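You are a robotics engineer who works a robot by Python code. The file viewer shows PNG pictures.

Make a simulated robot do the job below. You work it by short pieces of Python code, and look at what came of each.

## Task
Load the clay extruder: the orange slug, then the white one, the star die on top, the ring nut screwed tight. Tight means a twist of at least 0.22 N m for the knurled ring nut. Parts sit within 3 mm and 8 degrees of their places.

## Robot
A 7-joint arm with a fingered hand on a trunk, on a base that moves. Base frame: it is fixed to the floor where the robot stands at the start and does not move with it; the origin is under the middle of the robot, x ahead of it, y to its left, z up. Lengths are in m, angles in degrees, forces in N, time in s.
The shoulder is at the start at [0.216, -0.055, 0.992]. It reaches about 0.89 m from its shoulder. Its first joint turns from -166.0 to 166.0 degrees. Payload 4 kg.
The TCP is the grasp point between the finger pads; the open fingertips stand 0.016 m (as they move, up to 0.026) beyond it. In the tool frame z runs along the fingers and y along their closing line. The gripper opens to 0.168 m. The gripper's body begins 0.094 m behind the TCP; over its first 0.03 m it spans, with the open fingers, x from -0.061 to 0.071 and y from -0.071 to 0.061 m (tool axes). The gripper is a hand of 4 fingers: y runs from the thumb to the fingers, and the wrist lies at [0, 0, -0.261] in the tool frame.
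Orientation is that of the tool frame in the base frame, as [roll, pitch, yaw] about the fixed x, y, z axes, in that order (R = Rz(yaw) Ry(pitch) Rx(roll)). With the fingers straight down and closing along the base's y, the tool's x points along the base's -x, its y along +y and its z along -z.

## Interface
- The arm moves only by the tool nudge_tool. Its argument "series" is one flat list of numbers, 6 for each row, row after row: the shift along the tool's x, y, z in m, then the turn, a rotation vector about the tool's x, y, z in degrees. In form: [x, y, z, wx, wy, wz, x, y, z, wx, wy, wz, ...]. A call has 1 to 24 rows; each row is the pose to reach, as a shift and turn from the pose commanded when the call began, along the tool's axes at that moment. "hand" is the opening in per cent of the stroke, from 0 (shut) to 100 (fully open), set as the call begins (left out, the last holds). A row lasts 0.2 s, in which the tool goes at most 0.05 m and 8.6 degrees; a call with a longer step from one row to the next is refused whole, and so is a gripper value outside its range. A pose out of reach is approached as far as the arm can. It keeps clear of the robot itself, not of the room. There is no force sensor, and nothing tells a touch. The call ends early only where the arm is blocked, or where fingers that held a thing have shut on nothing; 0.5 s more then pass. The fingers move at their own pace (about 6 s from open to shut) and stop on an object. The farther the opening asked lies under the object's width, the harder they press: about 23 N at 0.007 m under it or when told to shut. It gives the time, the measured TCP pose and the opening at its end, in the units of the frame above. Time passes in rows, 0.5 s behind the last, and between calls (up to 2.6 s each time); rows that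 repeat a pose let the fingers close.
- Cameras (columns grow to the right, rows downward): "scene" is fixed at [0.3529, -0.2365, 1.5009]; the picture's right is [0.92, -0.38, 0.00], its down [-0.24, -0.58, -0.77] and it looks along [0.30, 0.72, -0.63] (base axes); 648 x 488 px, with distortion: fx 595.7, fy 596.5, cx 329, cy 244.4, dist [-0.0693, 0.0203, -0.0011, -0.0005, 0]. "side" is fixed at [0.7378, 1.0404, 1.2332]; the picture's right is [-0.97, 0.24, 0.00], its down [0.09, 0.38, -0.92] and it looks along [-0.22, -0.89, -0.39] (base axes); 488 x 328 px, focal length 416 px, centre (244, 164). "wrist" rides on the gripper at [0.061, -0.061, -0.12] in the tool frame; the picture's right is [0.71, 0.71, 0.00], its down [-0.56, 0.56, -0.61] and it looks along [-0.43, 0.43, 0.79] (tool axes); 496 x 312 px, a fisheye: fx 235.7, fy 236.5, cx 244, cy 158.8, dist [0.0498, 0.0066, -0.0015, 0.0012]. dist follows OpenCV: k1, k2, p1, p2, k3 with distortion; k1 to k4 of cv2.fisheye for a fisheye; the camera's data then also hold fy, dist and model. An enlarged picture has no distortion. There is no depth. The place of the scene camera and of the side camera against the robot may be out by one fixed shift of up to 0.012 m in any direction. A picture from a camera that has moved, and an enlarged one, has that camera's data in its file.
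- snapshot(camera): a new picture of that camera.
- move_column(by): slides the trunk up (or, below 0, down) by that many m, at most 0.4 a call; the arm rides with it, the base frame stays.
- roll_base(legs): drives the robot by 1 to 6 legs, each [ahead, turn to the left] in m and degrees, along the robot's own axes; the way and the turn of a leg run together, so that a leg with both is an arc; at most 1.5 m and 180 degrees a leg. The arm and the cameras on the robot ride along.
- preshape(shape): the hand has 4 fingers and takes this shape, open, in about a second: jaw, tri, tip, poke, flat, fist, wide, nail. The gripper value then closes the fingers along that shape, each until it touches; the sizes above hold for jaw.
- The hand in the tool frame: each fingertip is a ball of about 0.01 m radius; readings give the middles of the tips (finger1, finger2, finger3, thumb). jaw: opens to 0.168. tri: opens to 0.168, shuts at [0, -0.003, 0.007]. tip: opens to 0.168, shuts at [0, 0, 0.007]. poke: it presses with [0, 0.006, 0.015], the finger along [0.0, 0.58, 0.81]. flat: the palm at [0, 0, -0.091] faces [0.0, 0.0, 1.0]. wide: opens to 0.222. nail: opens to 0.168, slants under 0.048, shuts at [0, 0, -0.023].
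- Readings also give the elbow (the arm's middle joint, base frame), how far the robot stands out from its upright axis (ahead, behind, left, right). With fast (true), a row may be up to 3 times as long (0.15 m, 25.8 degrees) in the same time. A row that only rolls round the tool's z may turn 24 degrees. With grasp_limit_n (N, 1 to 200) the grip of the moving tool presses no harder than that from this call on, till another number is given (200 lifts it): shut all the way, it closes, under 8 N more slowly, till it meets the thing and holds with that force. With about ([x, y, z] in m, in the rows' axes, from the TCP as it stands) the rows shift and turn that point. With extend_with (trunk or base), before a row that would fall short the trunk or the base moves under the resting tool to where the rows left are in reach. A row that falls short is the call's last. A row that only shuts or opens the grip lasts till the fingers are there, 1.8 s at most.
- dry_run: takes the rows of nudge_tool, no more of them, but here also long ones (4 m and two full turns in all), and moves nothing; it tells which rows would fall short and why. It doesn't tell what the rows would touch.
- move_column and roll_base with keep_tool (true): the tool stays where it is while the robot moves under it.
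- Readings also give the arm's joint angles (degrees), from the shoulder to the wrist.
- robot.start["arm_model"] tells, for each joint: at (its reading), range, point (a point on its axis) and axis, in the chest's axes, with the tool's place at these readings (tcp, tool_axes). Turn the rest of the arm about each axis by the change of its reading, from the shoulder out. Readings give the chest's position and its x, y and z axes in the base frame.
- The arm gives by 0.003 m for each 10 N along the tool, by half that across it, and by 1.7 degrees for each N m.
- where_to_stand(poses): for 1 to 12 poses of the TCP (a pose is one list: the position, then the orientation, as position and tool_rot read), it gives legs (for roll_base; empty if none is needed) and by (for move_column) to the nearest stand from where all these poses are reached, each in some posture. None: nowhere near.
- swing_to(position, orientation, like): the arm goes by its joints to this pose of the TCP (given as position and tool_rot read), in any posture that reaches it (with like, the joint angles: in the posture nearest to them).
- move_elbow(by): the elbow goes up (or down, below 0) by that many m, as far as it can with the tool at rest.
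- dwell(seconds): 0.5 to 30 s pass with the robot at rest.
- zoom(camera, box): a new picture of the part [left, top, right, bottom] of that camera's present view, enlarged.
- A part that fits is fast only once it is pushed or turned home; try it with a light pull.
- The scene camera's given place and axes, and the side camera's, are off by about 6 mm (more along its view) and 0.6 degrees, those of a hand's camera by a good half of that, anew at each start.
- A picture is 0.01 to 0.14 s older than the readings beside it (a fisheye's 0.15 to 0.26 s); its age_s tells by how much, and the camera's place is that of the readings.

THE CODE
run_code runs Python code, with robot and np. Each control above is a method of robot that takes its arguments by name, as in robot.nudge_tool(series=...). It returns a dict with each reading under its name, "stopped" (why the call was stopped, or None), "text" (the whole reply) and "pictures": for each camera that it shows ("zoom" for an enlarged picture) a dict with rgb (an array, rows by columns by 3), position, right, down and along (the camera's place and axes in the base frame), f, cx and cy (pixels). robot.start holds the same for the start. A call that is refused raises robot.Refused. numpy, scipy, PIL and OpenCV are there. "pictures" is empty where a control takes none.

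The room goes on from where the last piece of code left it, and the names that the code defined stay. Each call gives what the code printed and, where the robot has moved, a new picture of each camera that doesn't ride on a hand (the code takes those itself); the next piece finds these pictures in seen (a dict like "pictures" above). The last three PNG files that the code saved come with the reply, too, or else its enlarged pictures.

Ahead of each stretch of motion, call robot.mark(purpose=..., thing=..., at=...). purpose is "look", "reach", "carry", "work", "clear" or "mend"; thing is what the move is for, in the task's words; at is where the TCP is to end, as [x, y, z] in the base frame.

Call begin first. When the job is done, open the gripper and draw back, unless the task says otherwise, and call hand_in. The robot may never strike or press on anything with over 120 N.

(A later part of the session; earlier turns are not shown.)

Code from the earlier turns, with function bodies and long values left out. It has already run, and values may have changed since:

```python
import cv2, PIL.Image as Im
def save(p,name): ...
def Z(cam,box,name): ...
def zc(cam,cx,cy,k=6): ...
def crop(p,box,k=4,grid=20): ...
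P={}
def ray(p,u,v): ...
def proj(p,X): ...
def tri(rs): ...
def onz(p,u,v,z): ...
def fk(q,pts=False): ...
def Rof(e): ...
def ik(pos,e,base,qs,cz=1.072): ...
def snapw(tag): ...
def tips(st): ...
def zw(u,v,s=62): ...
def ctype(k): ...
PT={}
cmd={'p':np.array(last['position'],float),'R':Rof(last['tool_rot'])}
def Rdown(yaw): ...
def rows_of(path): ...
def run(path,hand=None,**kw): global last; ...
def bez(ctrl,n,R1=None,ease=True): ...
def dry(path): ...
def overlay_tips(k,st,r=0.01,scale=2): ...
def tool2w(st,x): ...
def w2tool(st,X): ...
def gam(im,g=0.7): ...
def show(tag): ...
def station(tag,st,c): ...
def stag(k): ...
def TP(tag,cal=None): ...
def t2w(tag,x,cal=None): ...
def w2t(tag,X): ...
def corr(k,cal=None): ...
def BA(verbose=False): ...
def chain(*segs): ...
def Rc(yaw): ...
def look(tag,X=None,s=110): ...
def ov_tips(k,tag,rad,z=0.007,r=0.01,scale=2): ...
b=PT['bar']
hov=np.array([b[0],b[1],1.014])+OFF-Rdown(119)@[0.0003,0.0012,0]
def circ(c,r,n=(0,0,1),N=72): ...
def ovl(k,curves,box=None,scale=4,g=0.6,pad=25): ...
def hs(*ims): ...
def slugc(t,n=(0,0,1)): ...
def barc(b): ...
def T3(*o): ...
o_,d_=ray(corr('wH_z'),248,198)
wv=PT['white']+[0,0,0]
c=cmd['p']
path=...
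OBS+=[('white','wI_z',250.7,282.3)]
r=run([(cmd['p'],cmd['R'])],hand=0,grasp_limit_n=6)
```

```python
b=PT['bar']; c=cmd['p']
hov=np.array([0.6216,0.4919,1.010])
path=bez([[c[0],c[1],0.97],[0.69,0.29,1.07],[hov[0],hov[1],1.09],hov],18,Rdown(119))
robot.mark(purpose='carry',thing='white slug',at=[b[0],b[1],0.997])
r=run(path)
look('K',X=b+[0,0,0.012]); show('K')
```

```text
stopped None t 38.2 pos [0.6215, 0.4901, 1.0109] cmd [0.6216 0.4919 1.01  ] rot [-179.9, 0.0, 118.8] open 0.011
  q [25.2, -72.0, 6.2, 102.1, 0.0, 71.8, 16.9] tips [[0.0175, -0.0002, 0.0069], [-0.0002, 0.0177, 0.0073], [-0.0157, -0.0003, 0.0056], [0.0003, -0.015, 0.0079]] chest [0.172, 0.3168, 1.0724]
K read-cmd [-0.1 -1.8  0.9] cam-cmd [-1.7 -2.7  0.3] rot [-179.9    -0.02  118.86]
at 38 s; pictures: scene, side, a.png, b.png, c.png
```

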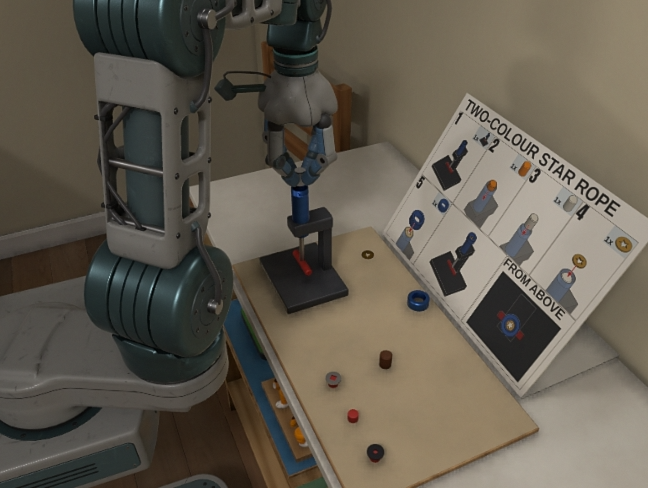

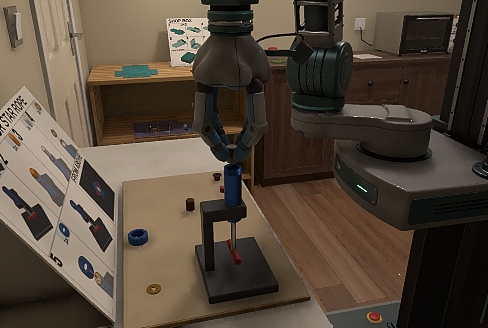

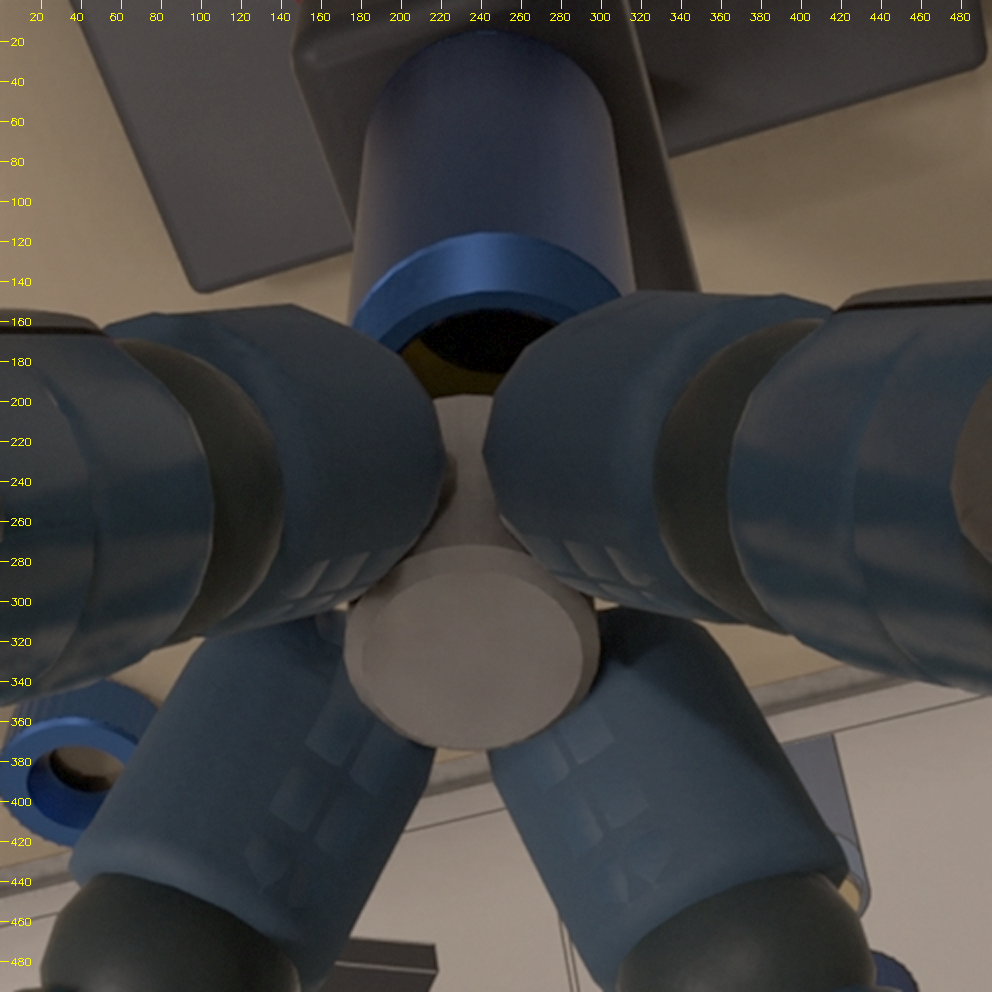

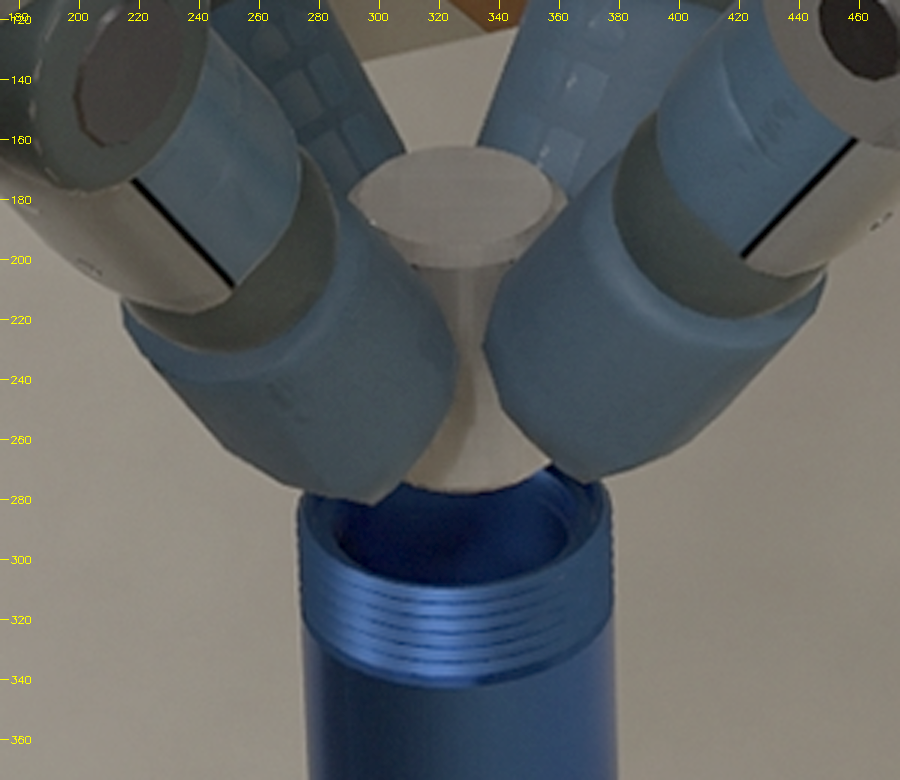

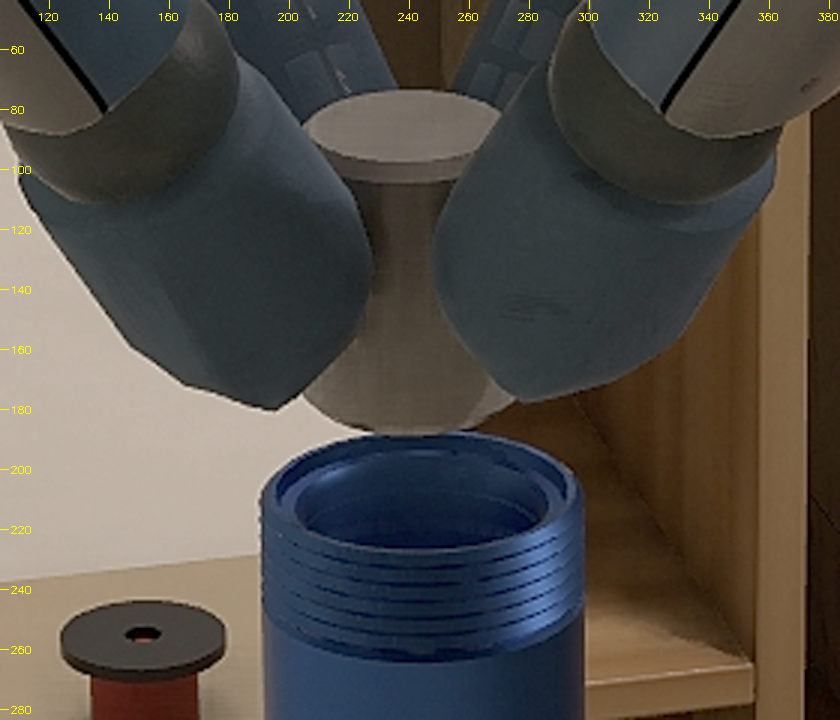

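```python
X=T3(('scK_z',325.7,178.7),('sdK_z',238.7,85)); print(X-PT['bar'])
cv=slugc(X)+barc(PT['bar'])
save(hs(ovl('scK_z',cv),ovl('sdK_z',cv)),'a.png')
```

```text
res mm [0.18 0.18]
[ 0.0006 -0.0018  0.0323]
at 38 s; pictures: a.png
```

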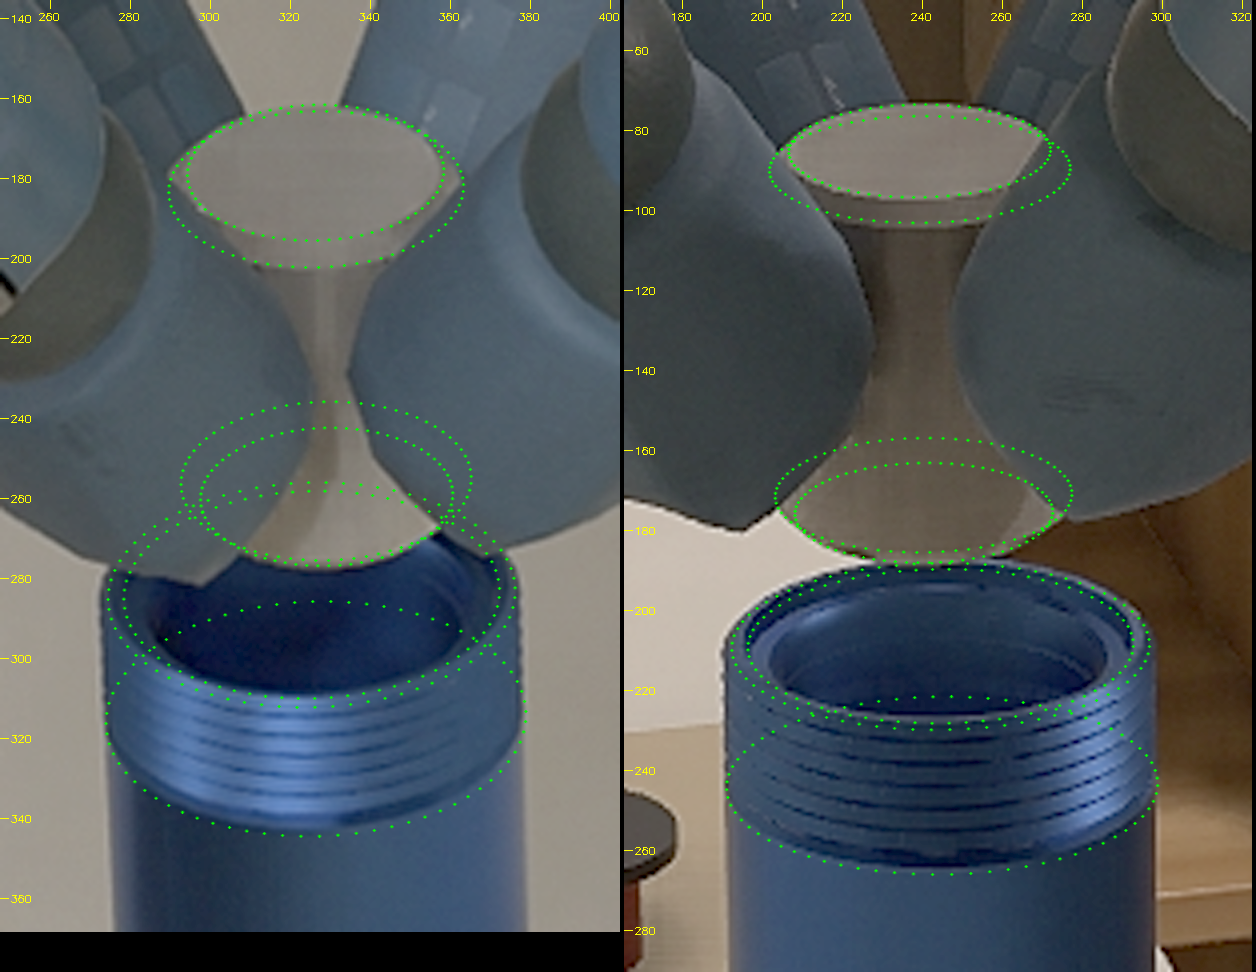

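```python
c=cmd['p']; d=np.array([-0.0009,0.0018,0])
path=[(c+d+[0,0,-z],cmd['R']) for z in (0.002,0.0055,0.0095,0.013)]
r=run(path)
look('L',X=b+[0,0,0.008])
Xe=X+[-0.0006,0.0018,-0.0127]
cv=slugc(Xe)[:2]+barc(PT['bar'])
save(hs(ovl('scL_z',cv),ovl('sdL_z',cv)),'a.png')
```

```text
stopped None t 39.3 pos [0.6217, 0.493, 0.9984] cmd [0.6207 0.4937 0.997 ] rot [-179.9, 0.0, 118.8] open 0.0111
  q [25.3, -72.5, 7.0, 103.7, 0.1, 69.4, 17.2] tips [[0.0177, 0.0004, 0.0055], [-0.0002, 0.0177, 0.0073], [-0.0157, -0.0003, 0.0056], [0.0003, -0.015, 0.0079]] chest [0.172, 0.3168, 1.0724]
L read-cmd [ 1.  -0.7  1.4] cam-cmd [-2.5 -1.9  1. ] rot [-179.87    0.01  118.88]
at 39 s; pictures: scene, side, a.png
```

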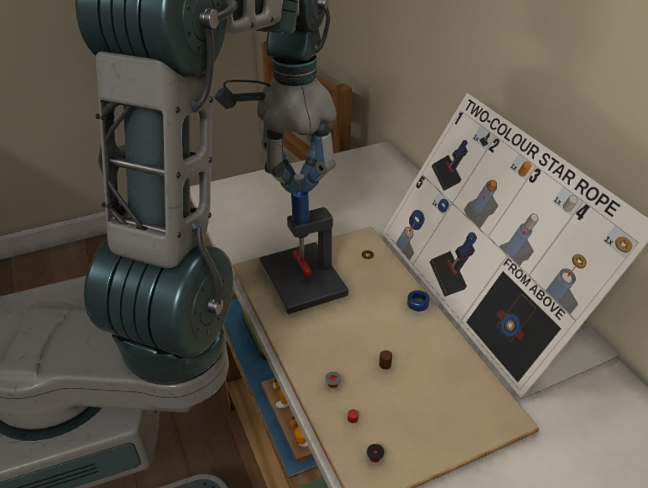

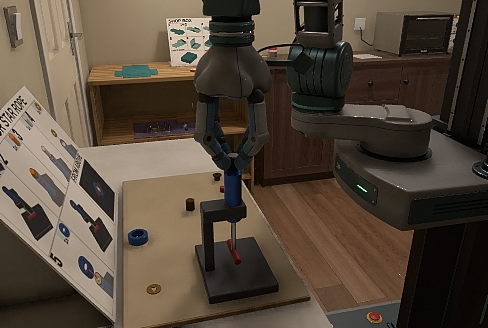

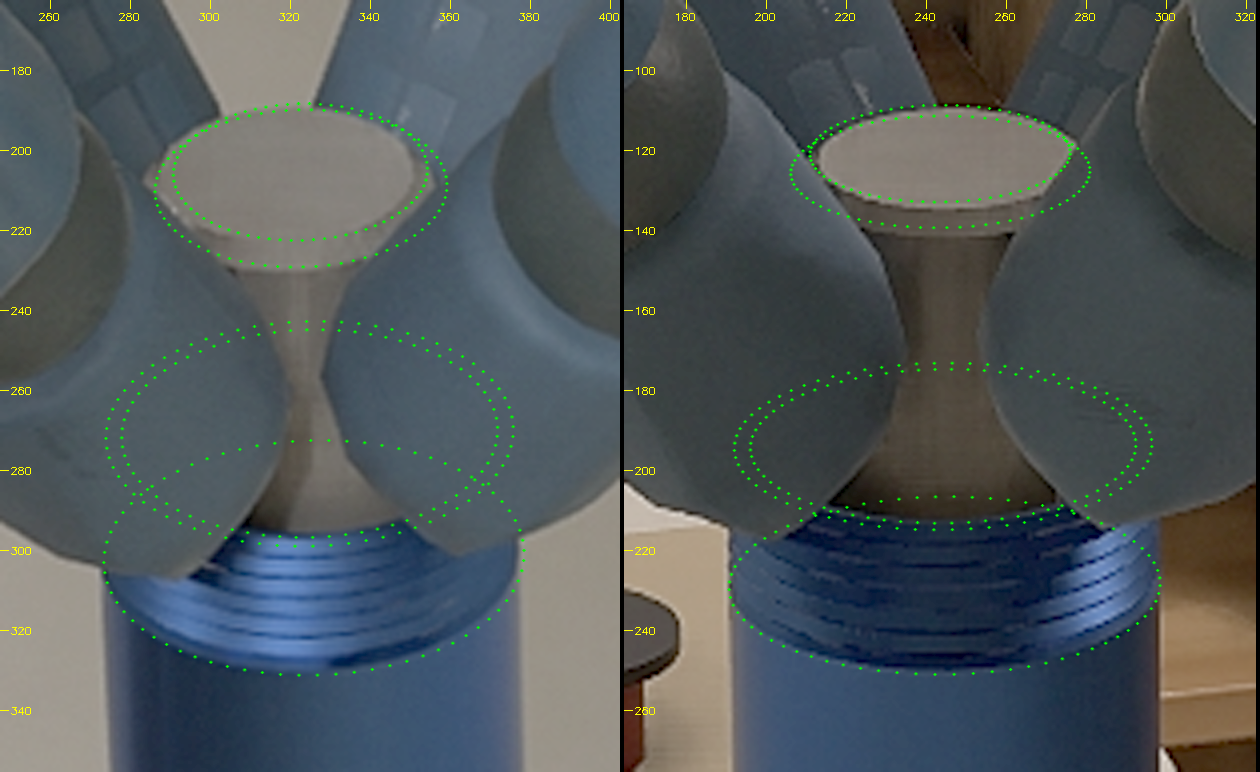

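```python
robot.mark(purpose='clear',thing='white slug',at=[b[0],b[1],0.997])
c=cmd['p']+[0.0003,-0.0002,0]
r=run([(c,cmd['R']),(c,cmd['R'])],hand=30)
look('M',X=b+[0,0,0.004]); show('M')
```

```text
stopped None t 40.7 pos [0.6217, 0.493, 0.9985] cmd [0.621  0.4935 0.997 ] rot [-179.9, 0.0, 118.8] open 0.0499
  q [25.3, -72.4, 7.0, 103.7, 0.0, 69.3, 17.2] tips [[0.035, -0.0002, 0.0068], [-0.0003, 0.0353, 0.0076], [-0.0349, -0.0005, 0.0058], [-0.0006, -0.0349, 0.0072]] chest [0.1719, 0.3168, 1.0724]
M read-cmd [ 0.7 -0.5  1.5] cam-cmd [-2.7 -1.7  1.1] rot [-179.89   -0.    118.88]
at 41 s; pictures: scene, side, a.png, b.png, c.png
```

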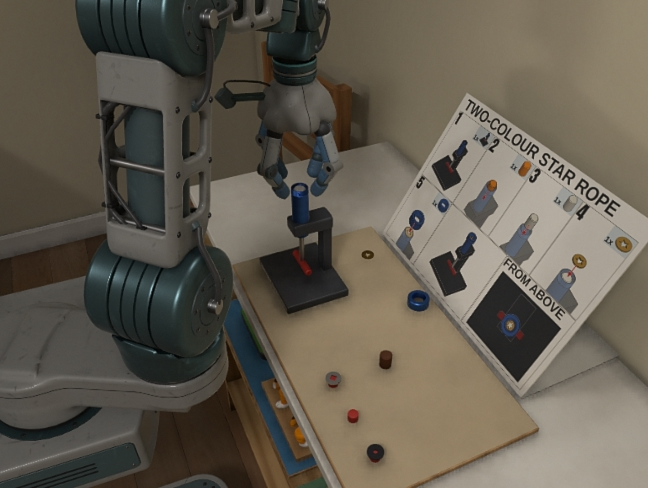

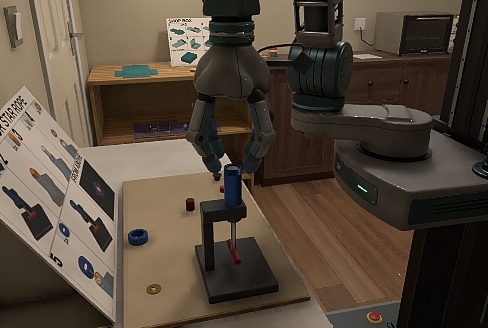

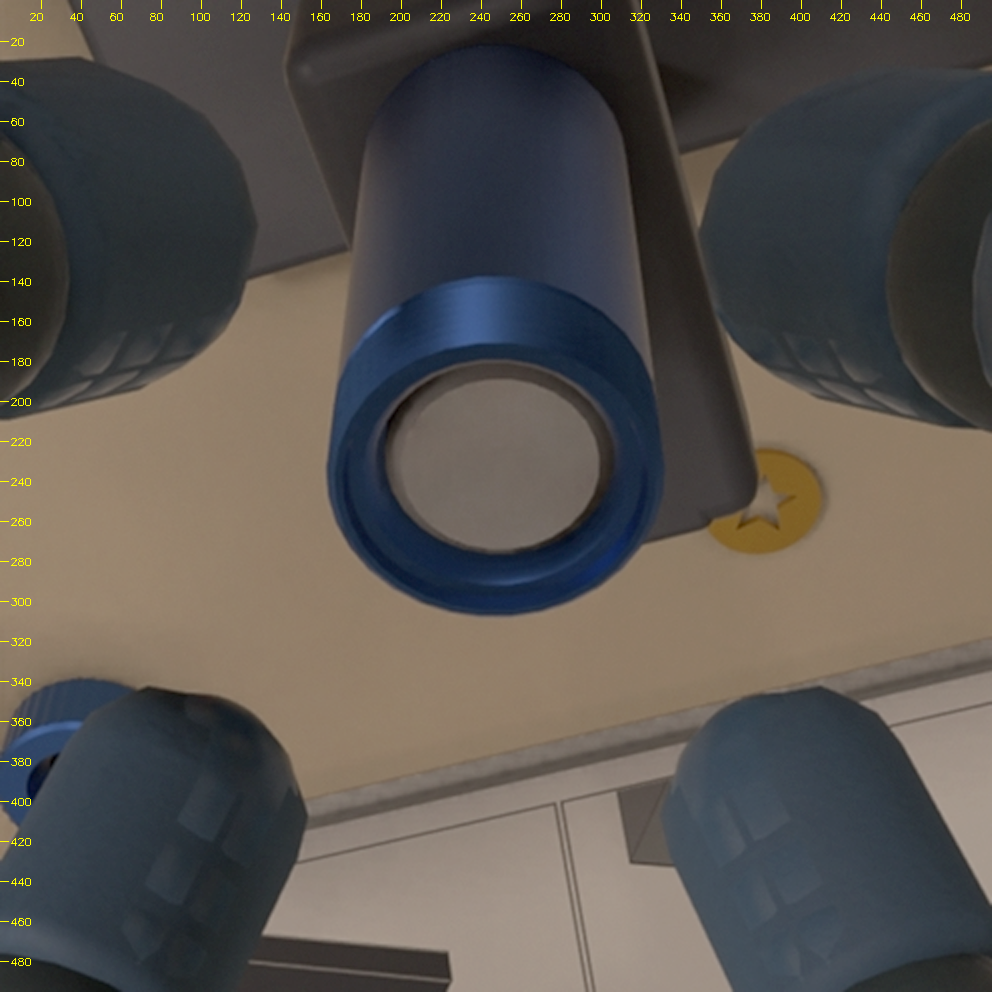

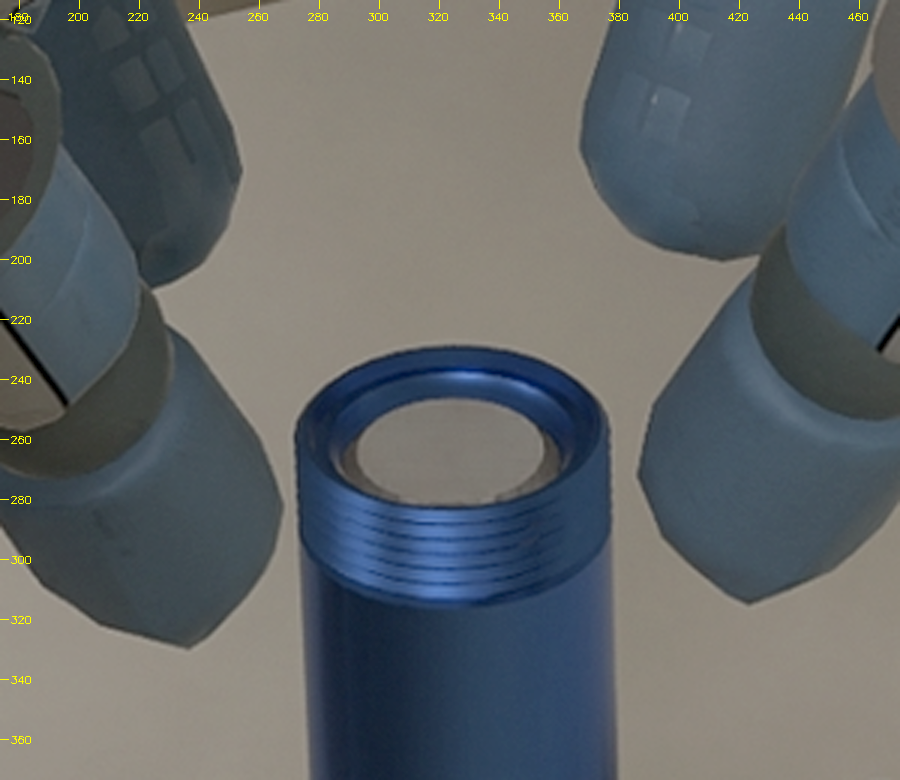

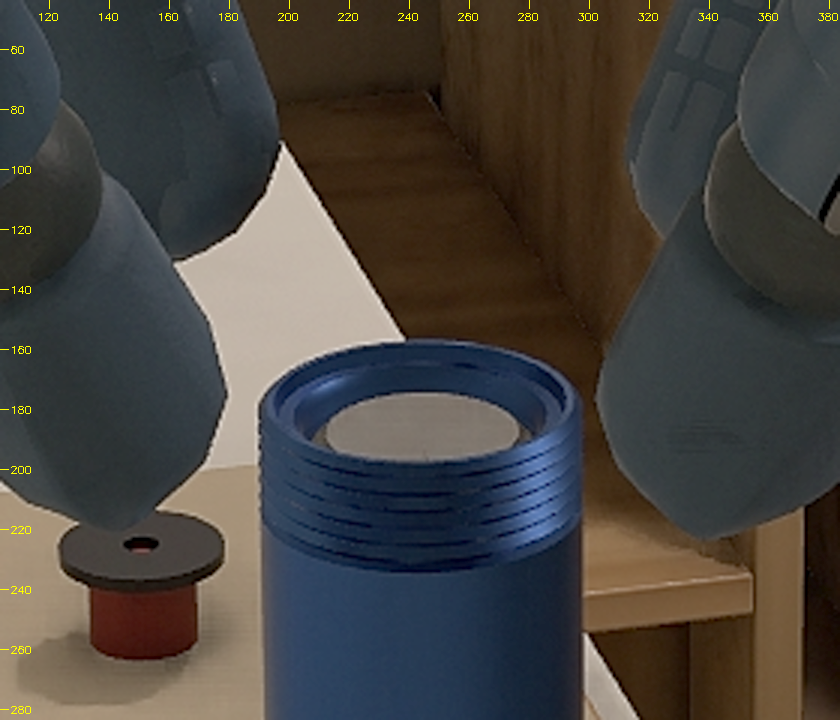

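```python
OBS+=[('bar','wM_z',247.7,238.5),('die','wM_z',381.7,249.7)]
BA()
P['sc_ext']=zc('scene',330,255,4); P['sd_ext']=zc('side',215,250,3)
P['wM_w']=zw(270,130,170)
P['sc_top']=zc('scene',514,326,4.2)
save(gam(crop(P['sc_ext'],[0,0,648,488],2,20)),'a.png');save(gam(crop(P['sd_ext'],[0,0,488,328],2.5,20)),'b.png');save(gam(crop(P['wM'],[0,0,496,312],2.5,20)),'c.png')
```

```text
cor wA_cor [-0.26  0.34]
   tB1 sdB_f [0.29 0.07]
  exc [ 0.0615 -0.6555]
  exc [0.4471 0.2806]
  exc [ 0.1594 -0.1973]
sc [ 5.   7.1 22.3] [0.36 0.45 0.26]
sd [-2.2 10.7 -6.9] [ 0.07  0.12 -0.02]
w [ 0.3 -0.9  1.5] [-0.18 -0.15 -0.16]
A d [-0.26  0.01 -0.11] true-cmd [-0.57 -0.61  0.17]
B d [-0.59  0.13 -0.29] true-cmd [-1.45 -0.93 -0.66]
C d [-0.26 -0.4  -0.25] true-cmd [-0.47 -1.02  0.02]
D d [0.22 0.48 0.21] true-cmd [-0.05  0.5   0.46]
E d [-0.  0.  0.] true-cmd [-0.5  -0.63  0.59]
F d [-0.32  0.21 -0.27] true-cmd [-1.53  0.61 -0.08]
G d [ 0. -0. -0.] true-cmd [-1.29 -0.33  1.22]
H d [ 0.42 -0.29  0.3 ] true-cmd [ 0.74 -0.14  1.02]
I d [ 0.63 -0.1   0.45] true-cmd [ 0.57 -0.71  0.67]
J d [0. 0. 0.] true-cmd [-0.18 -0.69  0.39]
K d [ 0. -0.  0.] true-cmd [-0.47 -1.29  0.38]
L d [ 0. -0.  0.] true-cmd [-0.29 -0.72  0.73]
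M d [ 0.1  -0.11  0.05] true-cmd [-0.34 -0.7   0.84]
cost 25.033402378693207
bar [0.6217 0.4936 0.978 ]
brown [0.666  0.2695 0.8123]
cor [0.5215 0.5797 0.7882]
cor2 [0.8075 0.0892 0.7882]
die [0.7537 0.5091 0.7901]
nut [0.7752 0.3631 0.8036]
orange [0.6915 0.1365 0.8125]
orange2 [0.7453 0.133  0.8123]
sF [0.621  0.4952 1.0151]
white [0.7212 0.1974 0.8124]
at 41 s; pictures: a.png, b.png, c.png
```

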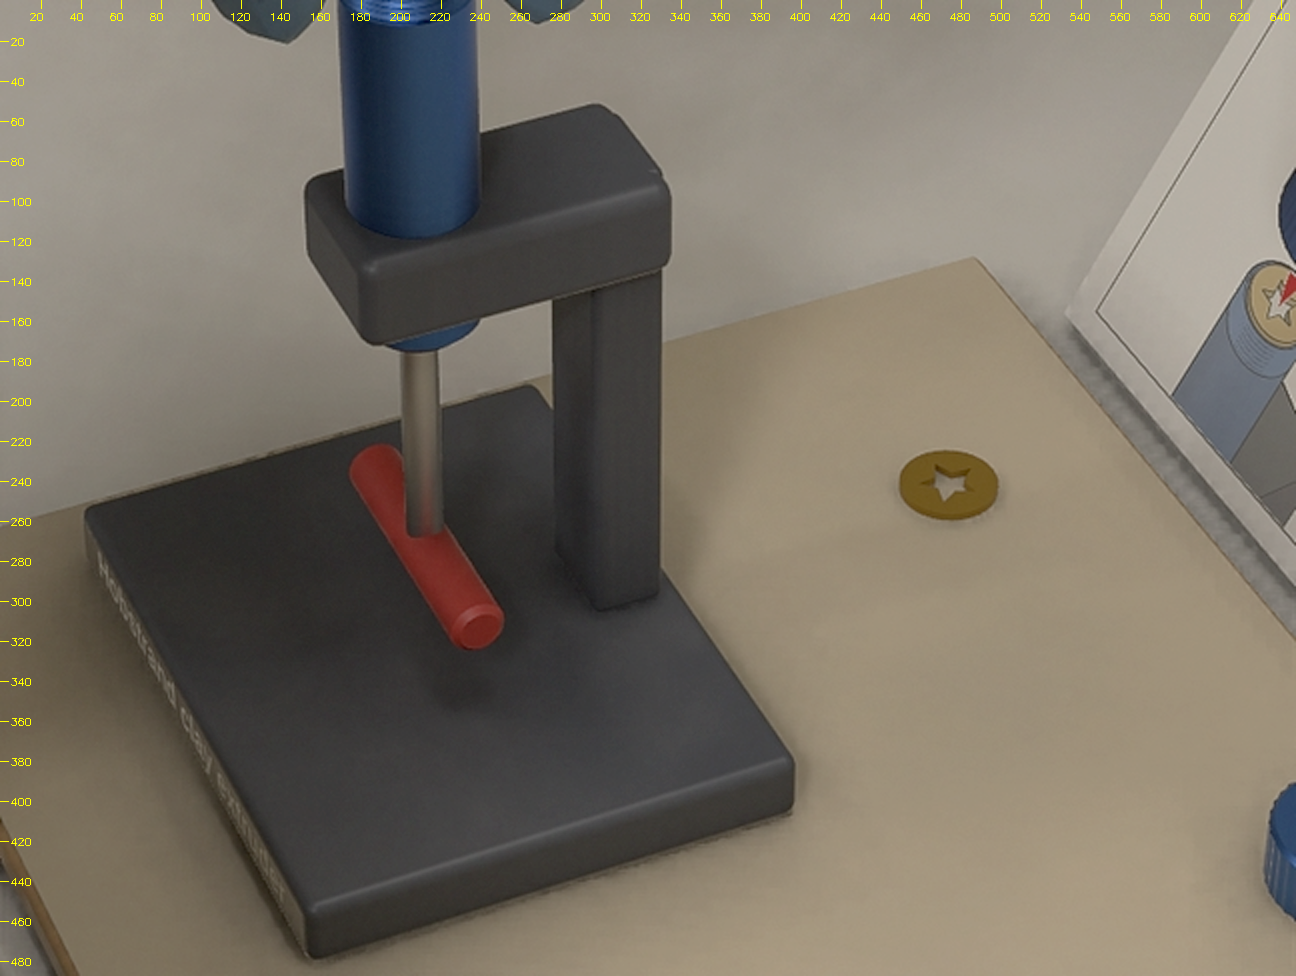

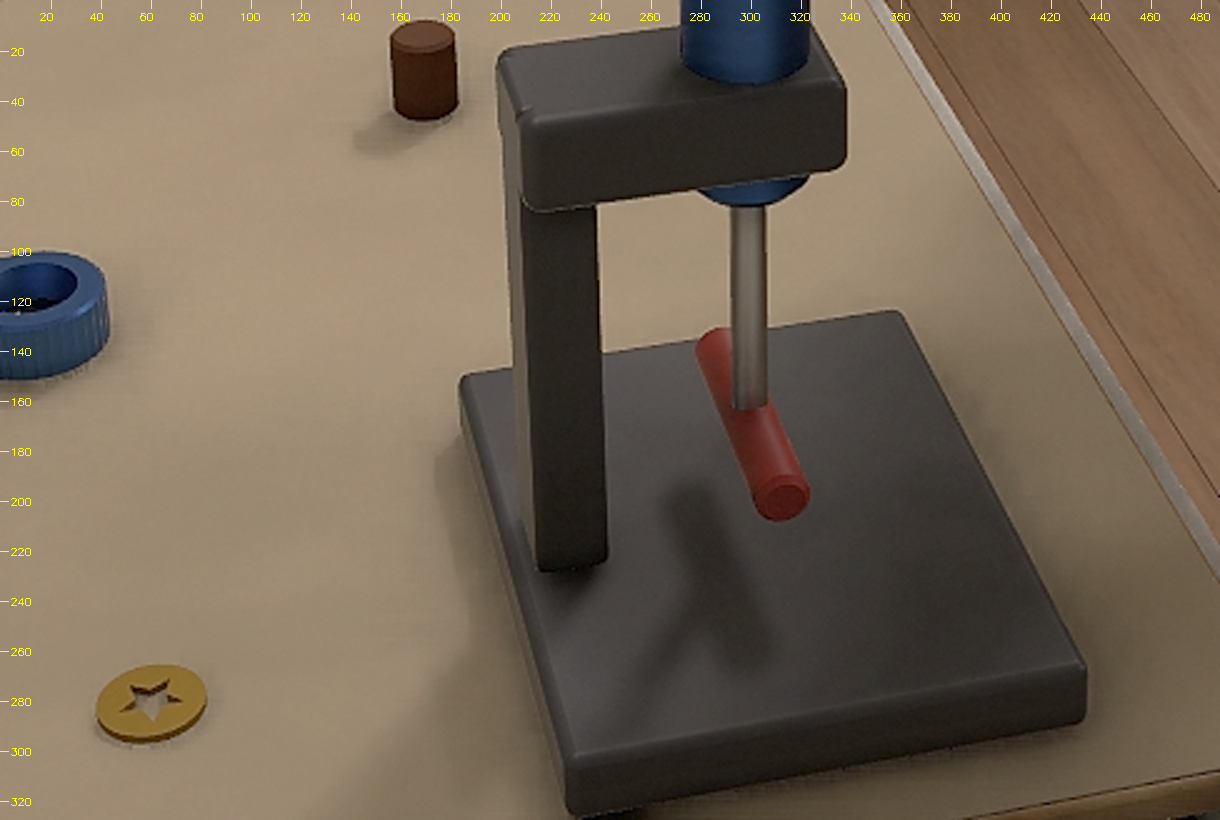

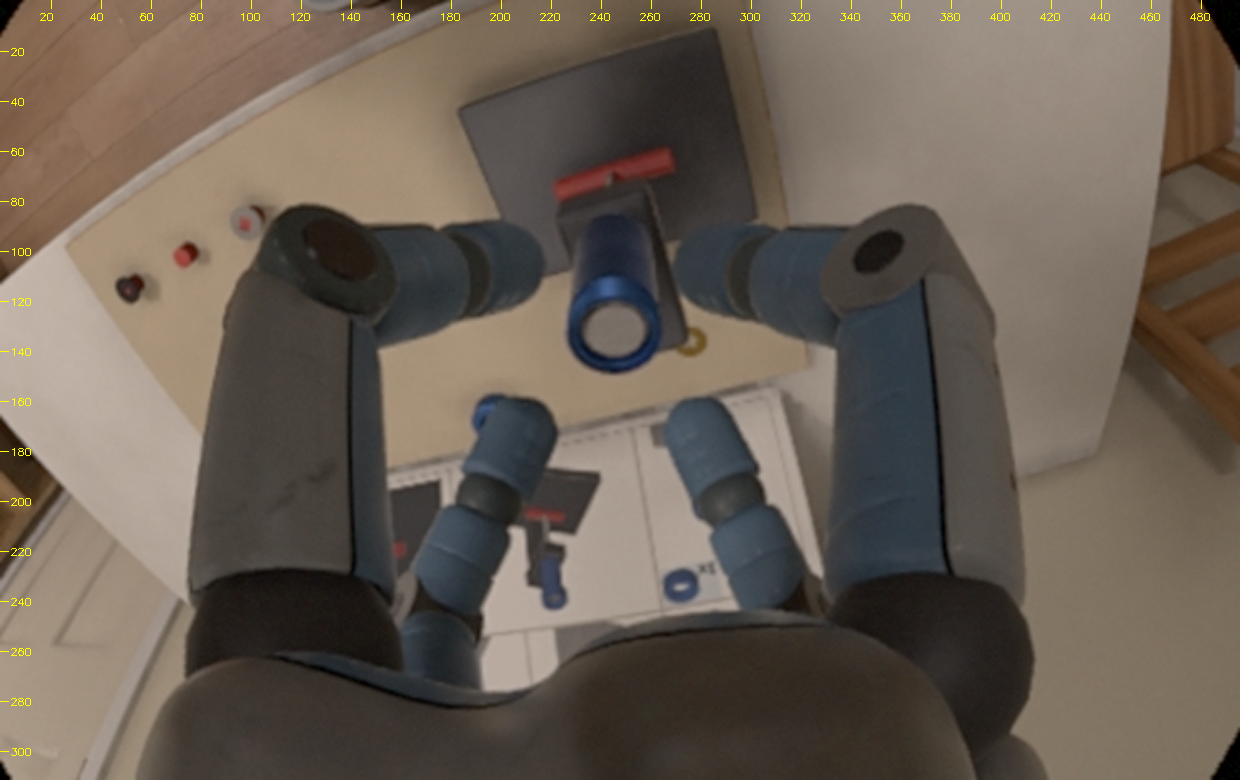

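```python
print('bracket +x -y',T3(('sc_ext',334,90),('sd_ext',199,19)))
print('bracket +x +y',T3(('sc_ext',301,50),('sd_ext',210,46)))
print('base +x -y',T3(('sc_ext',397,381),('sd_ext',185,150)))
print('base +x +y',T3(('sc_ext',267,191),('sd_ext',228,303)))
print('base -x -y',T3(('sc_ext',154,452),('sd_ext',360,123)))
print('base -x +y',T3(('sc_ext',42,254),('sd_ext',435,265)))
print('sheet bottom far',T3(('sc_ext',534,157),('wM',311,156)))
print('sheet top near',T3(('sc0',650,224),('sd0',25,86)))
print('sheet bottom near',onz(corr('sc0'),520,394,0.786))
# star tips on the table
zt=PT['die'][2]
for u,v in [(263.5,144),(275,162),(250,179),(222,171),(230.5,149.5)]:
    q=onz(corr('sd_die'),u,v,zt)-onz(corr('sd_die'),248.3,161.5,zt); print(np.degrees(np.arctan2(q[1],q[0])).round(1),np.degrees(np.arctan2(q[1],q[0])).round(1)%72,np.linalg.norm(q))
save(gam(crop(P['sc_top'],[0,0,648,488],2,20)),'a.png')
```

```text
res mm [0.15 0.15]
bracket +x -y [0.671  0.4796 0.9182]
res mm [0.44 0.44]
bracket +x +y [0.6696 0.5098 0.9186]
res mm [0.24 0.24]
base +x -y [0.6765 0.4257 0.803 ]
res mm [0.3 0.3]
base +x +y [0.674  0.5633 0.8038]
res mm [0.2 0.2]
base -x -y [0.5688 0.4247 0.8044]
res mm [0.22 0.22]
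base -x +y [0.5657 0.5608 0.8039]
res mm [1.59 1.59]
sheet bottom far [0.8124 0.5612 0.7846]
res mm [1.6 1.6]
sheet top near [0.965  0.1547 1.0432]
sheet bottom near [0.8202 0.1461 0.786 ]
-124.8 19.200000000000003 0.007398300354851088
164.6 20.599999999999994 0.007020228277649175
90.9 18.900000000000006 0.007009266776518094
17.3 17.3 0.0071381523734197665
-53.9 18.1 0.0073429714000059826
at 41 s; pictures: a.png
```

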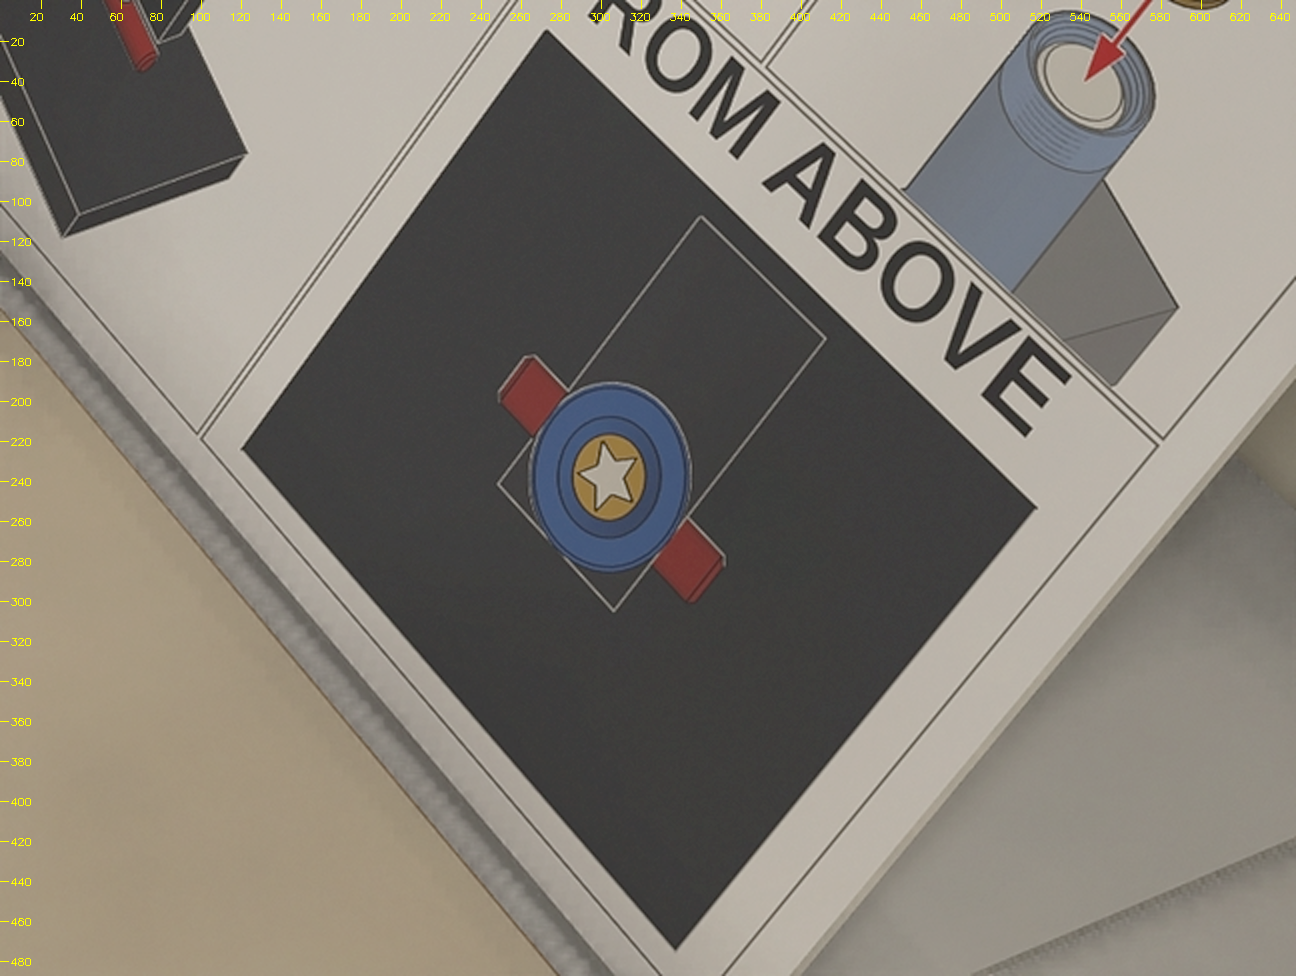

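```python
src=np.float32([[273,14.5],[518,253],[337,474],[121,223.5]]) # +x+y, +x-y, -x-y, -x+y
dst=np.float32([[55,70],[55,-70],[-55,-70],[-55,70]])
H=cv2.getPerspectiveTransform(src,dst)
pts=cv2.perspectiveTransform(np.float32([[[301,219],[318.5,227.7],[315.5,249.5],[297.2,254.5],[288,236],[304,238],[304,216],[304,207.5],[304,190]]]),H)[0]
for q in pts: print(q.round(1),np.degrees(np.arctan2(q[1]-pts[5][1],q[0]-pts[5][0])).round(1),np.linalg.norm(q-pts[5]).round(1))
# knuckle place from station K
print(w2t('K',T3(('scK_z',457,123),('scK_z',457,123.01),('sdK_z',240,0))) if False else '')
```

```text
[4.2 5.7] 53.1 7.4
[ 7.  -2.4] -16.9 7.5
[-0. -7.] -88.2 6.8
[-6.9 -2.2] -163.5 7.0
[-4.5  5.7] 125.7 7.3
[-0.3 -0.2] 0.0 0.0
[5.9 5.5] 42.5 8.4
[8.3 7.7] 42.5 11.7
[13.3 12.2] 42.5 18.4
at 41 s; pictures: none, as the robot has not moved
```

```python
dv=PT['die']
robot.mark(purpose='reach',thing='star die',at=[dv[0],dv[1],0.79])
last=robot.preshape(shape='nail'); print(last['text'])
```

```text
clock: 41.6
position: [0.6218, 0.493, 0.9985]
tool_rot: [-179.9, 0.0, 118.8]
opening: 0.1676
shape: nail
fingertips: [[0.1163, -0.0002, -0.006], [0.0005, 0.0921, 0.0069], [-0.1162, 0.0004, -0.0052], [0.0003, -0.0929, 0.0069]]
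joint angles: [25.3, -72.4, 7.0, 103.7, 0.0, 69.3, 17.2]
elbow: [0.4282, 0.2916, 1.3275]
trunk travel left (down, up): [-0.555, 0.035]
robot x, y, heading: [0.1704, 0.3159, -1.0]
stands out: [0.542, 0.257, 0.301, 0.267]
chest position: [0.1719, 0.3168, 1.0724]
chest axes: [[0.9999, -0.0171, 0.0], [0.0171, 0.9999, -0.0001], [0.0, 0.0001, 1.0]]
at 42 s; pictures: scene, side
```

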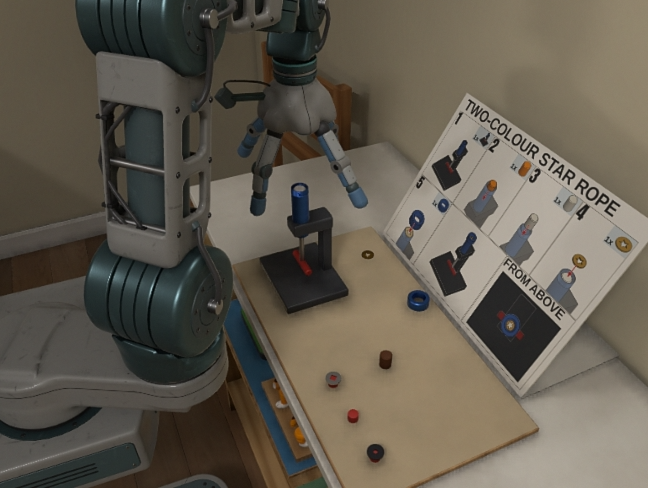

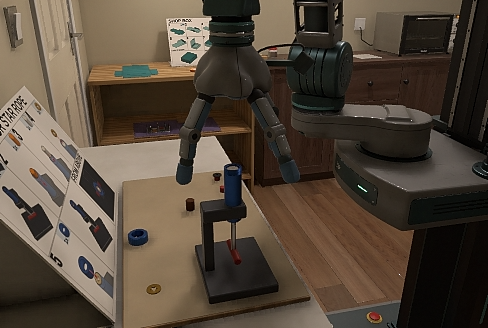

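```python
c=cmd['p']
path=chain(([[c[0],c[1],1.045],[dv[0],dv[1],1.06],[dv[0],dv[1],1.0]],15,Rdown(55),False),([[dv[0],dv[1],0.86]],9,None,False))
print(np.array([p for p,R in path])[:16:2]); dry(path)
r=run(path,hand=20)
look('N',X=dv+[0,0,0.04],s=150)
P['sdN_w']=zc('side',150,240,2.5)
save(gam(crop(P['wN'],[0,0,496,312],2.5,20)),'a.png'); save(gam(crop(P['sdN_w'],[0,0,488,328],2.5,20)),'b.png');save(gam(crop(P['sdN_z'],[0,0,488,328],2.5,20)),'c.png')
```

```text
[[0.6235 0.4938 1.0081]
 [0.6392 0.4956 1.0246]
 [0.66   0.4981 1.034 ]
 [0.6824 0.5007 1.0386]
 [0.7052 0.5034 1.0389]
 [0.7275 0.506  1.034 ]
 [0.7463 0.5083 1.0213]
 [0.7537 0.5091 1.    ]]
every row is in reach
fingertips at the last pose, as now bent (base frame): [[0.82, 0.604, 0.867], [0.829, 0.456, 0.854], [0.687, 0.414, 0.867], [0.678, 0.561, 0.854]]
stopped None t 47.0 pos [0.753, 0.5103, 0.861] cmd [0.7537 0.5091 0.86  ] rot [-179.9, 0.2, 55.1] open 0.0335
  q [16.8, -51.7, 37.1, 88.3, 0.0, 55.0, 68.8] tips [[0.124, 0.0004, -0.0129], [0.0002, 0.0258, -0.0244], [-0.1238, 0.0002, -0.013], [-0.0002, -0.0261, -0.023]] chest [0.1718, 0.3167, 1.0724]
N read-cmd [-0.7  1.2  1. ] cam-cmd [-0.5  0.5  1.5] rot [-179.86    0.22   55.17]
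at 47 s; pictures: scene, side, a.png, b.png, c.png
```

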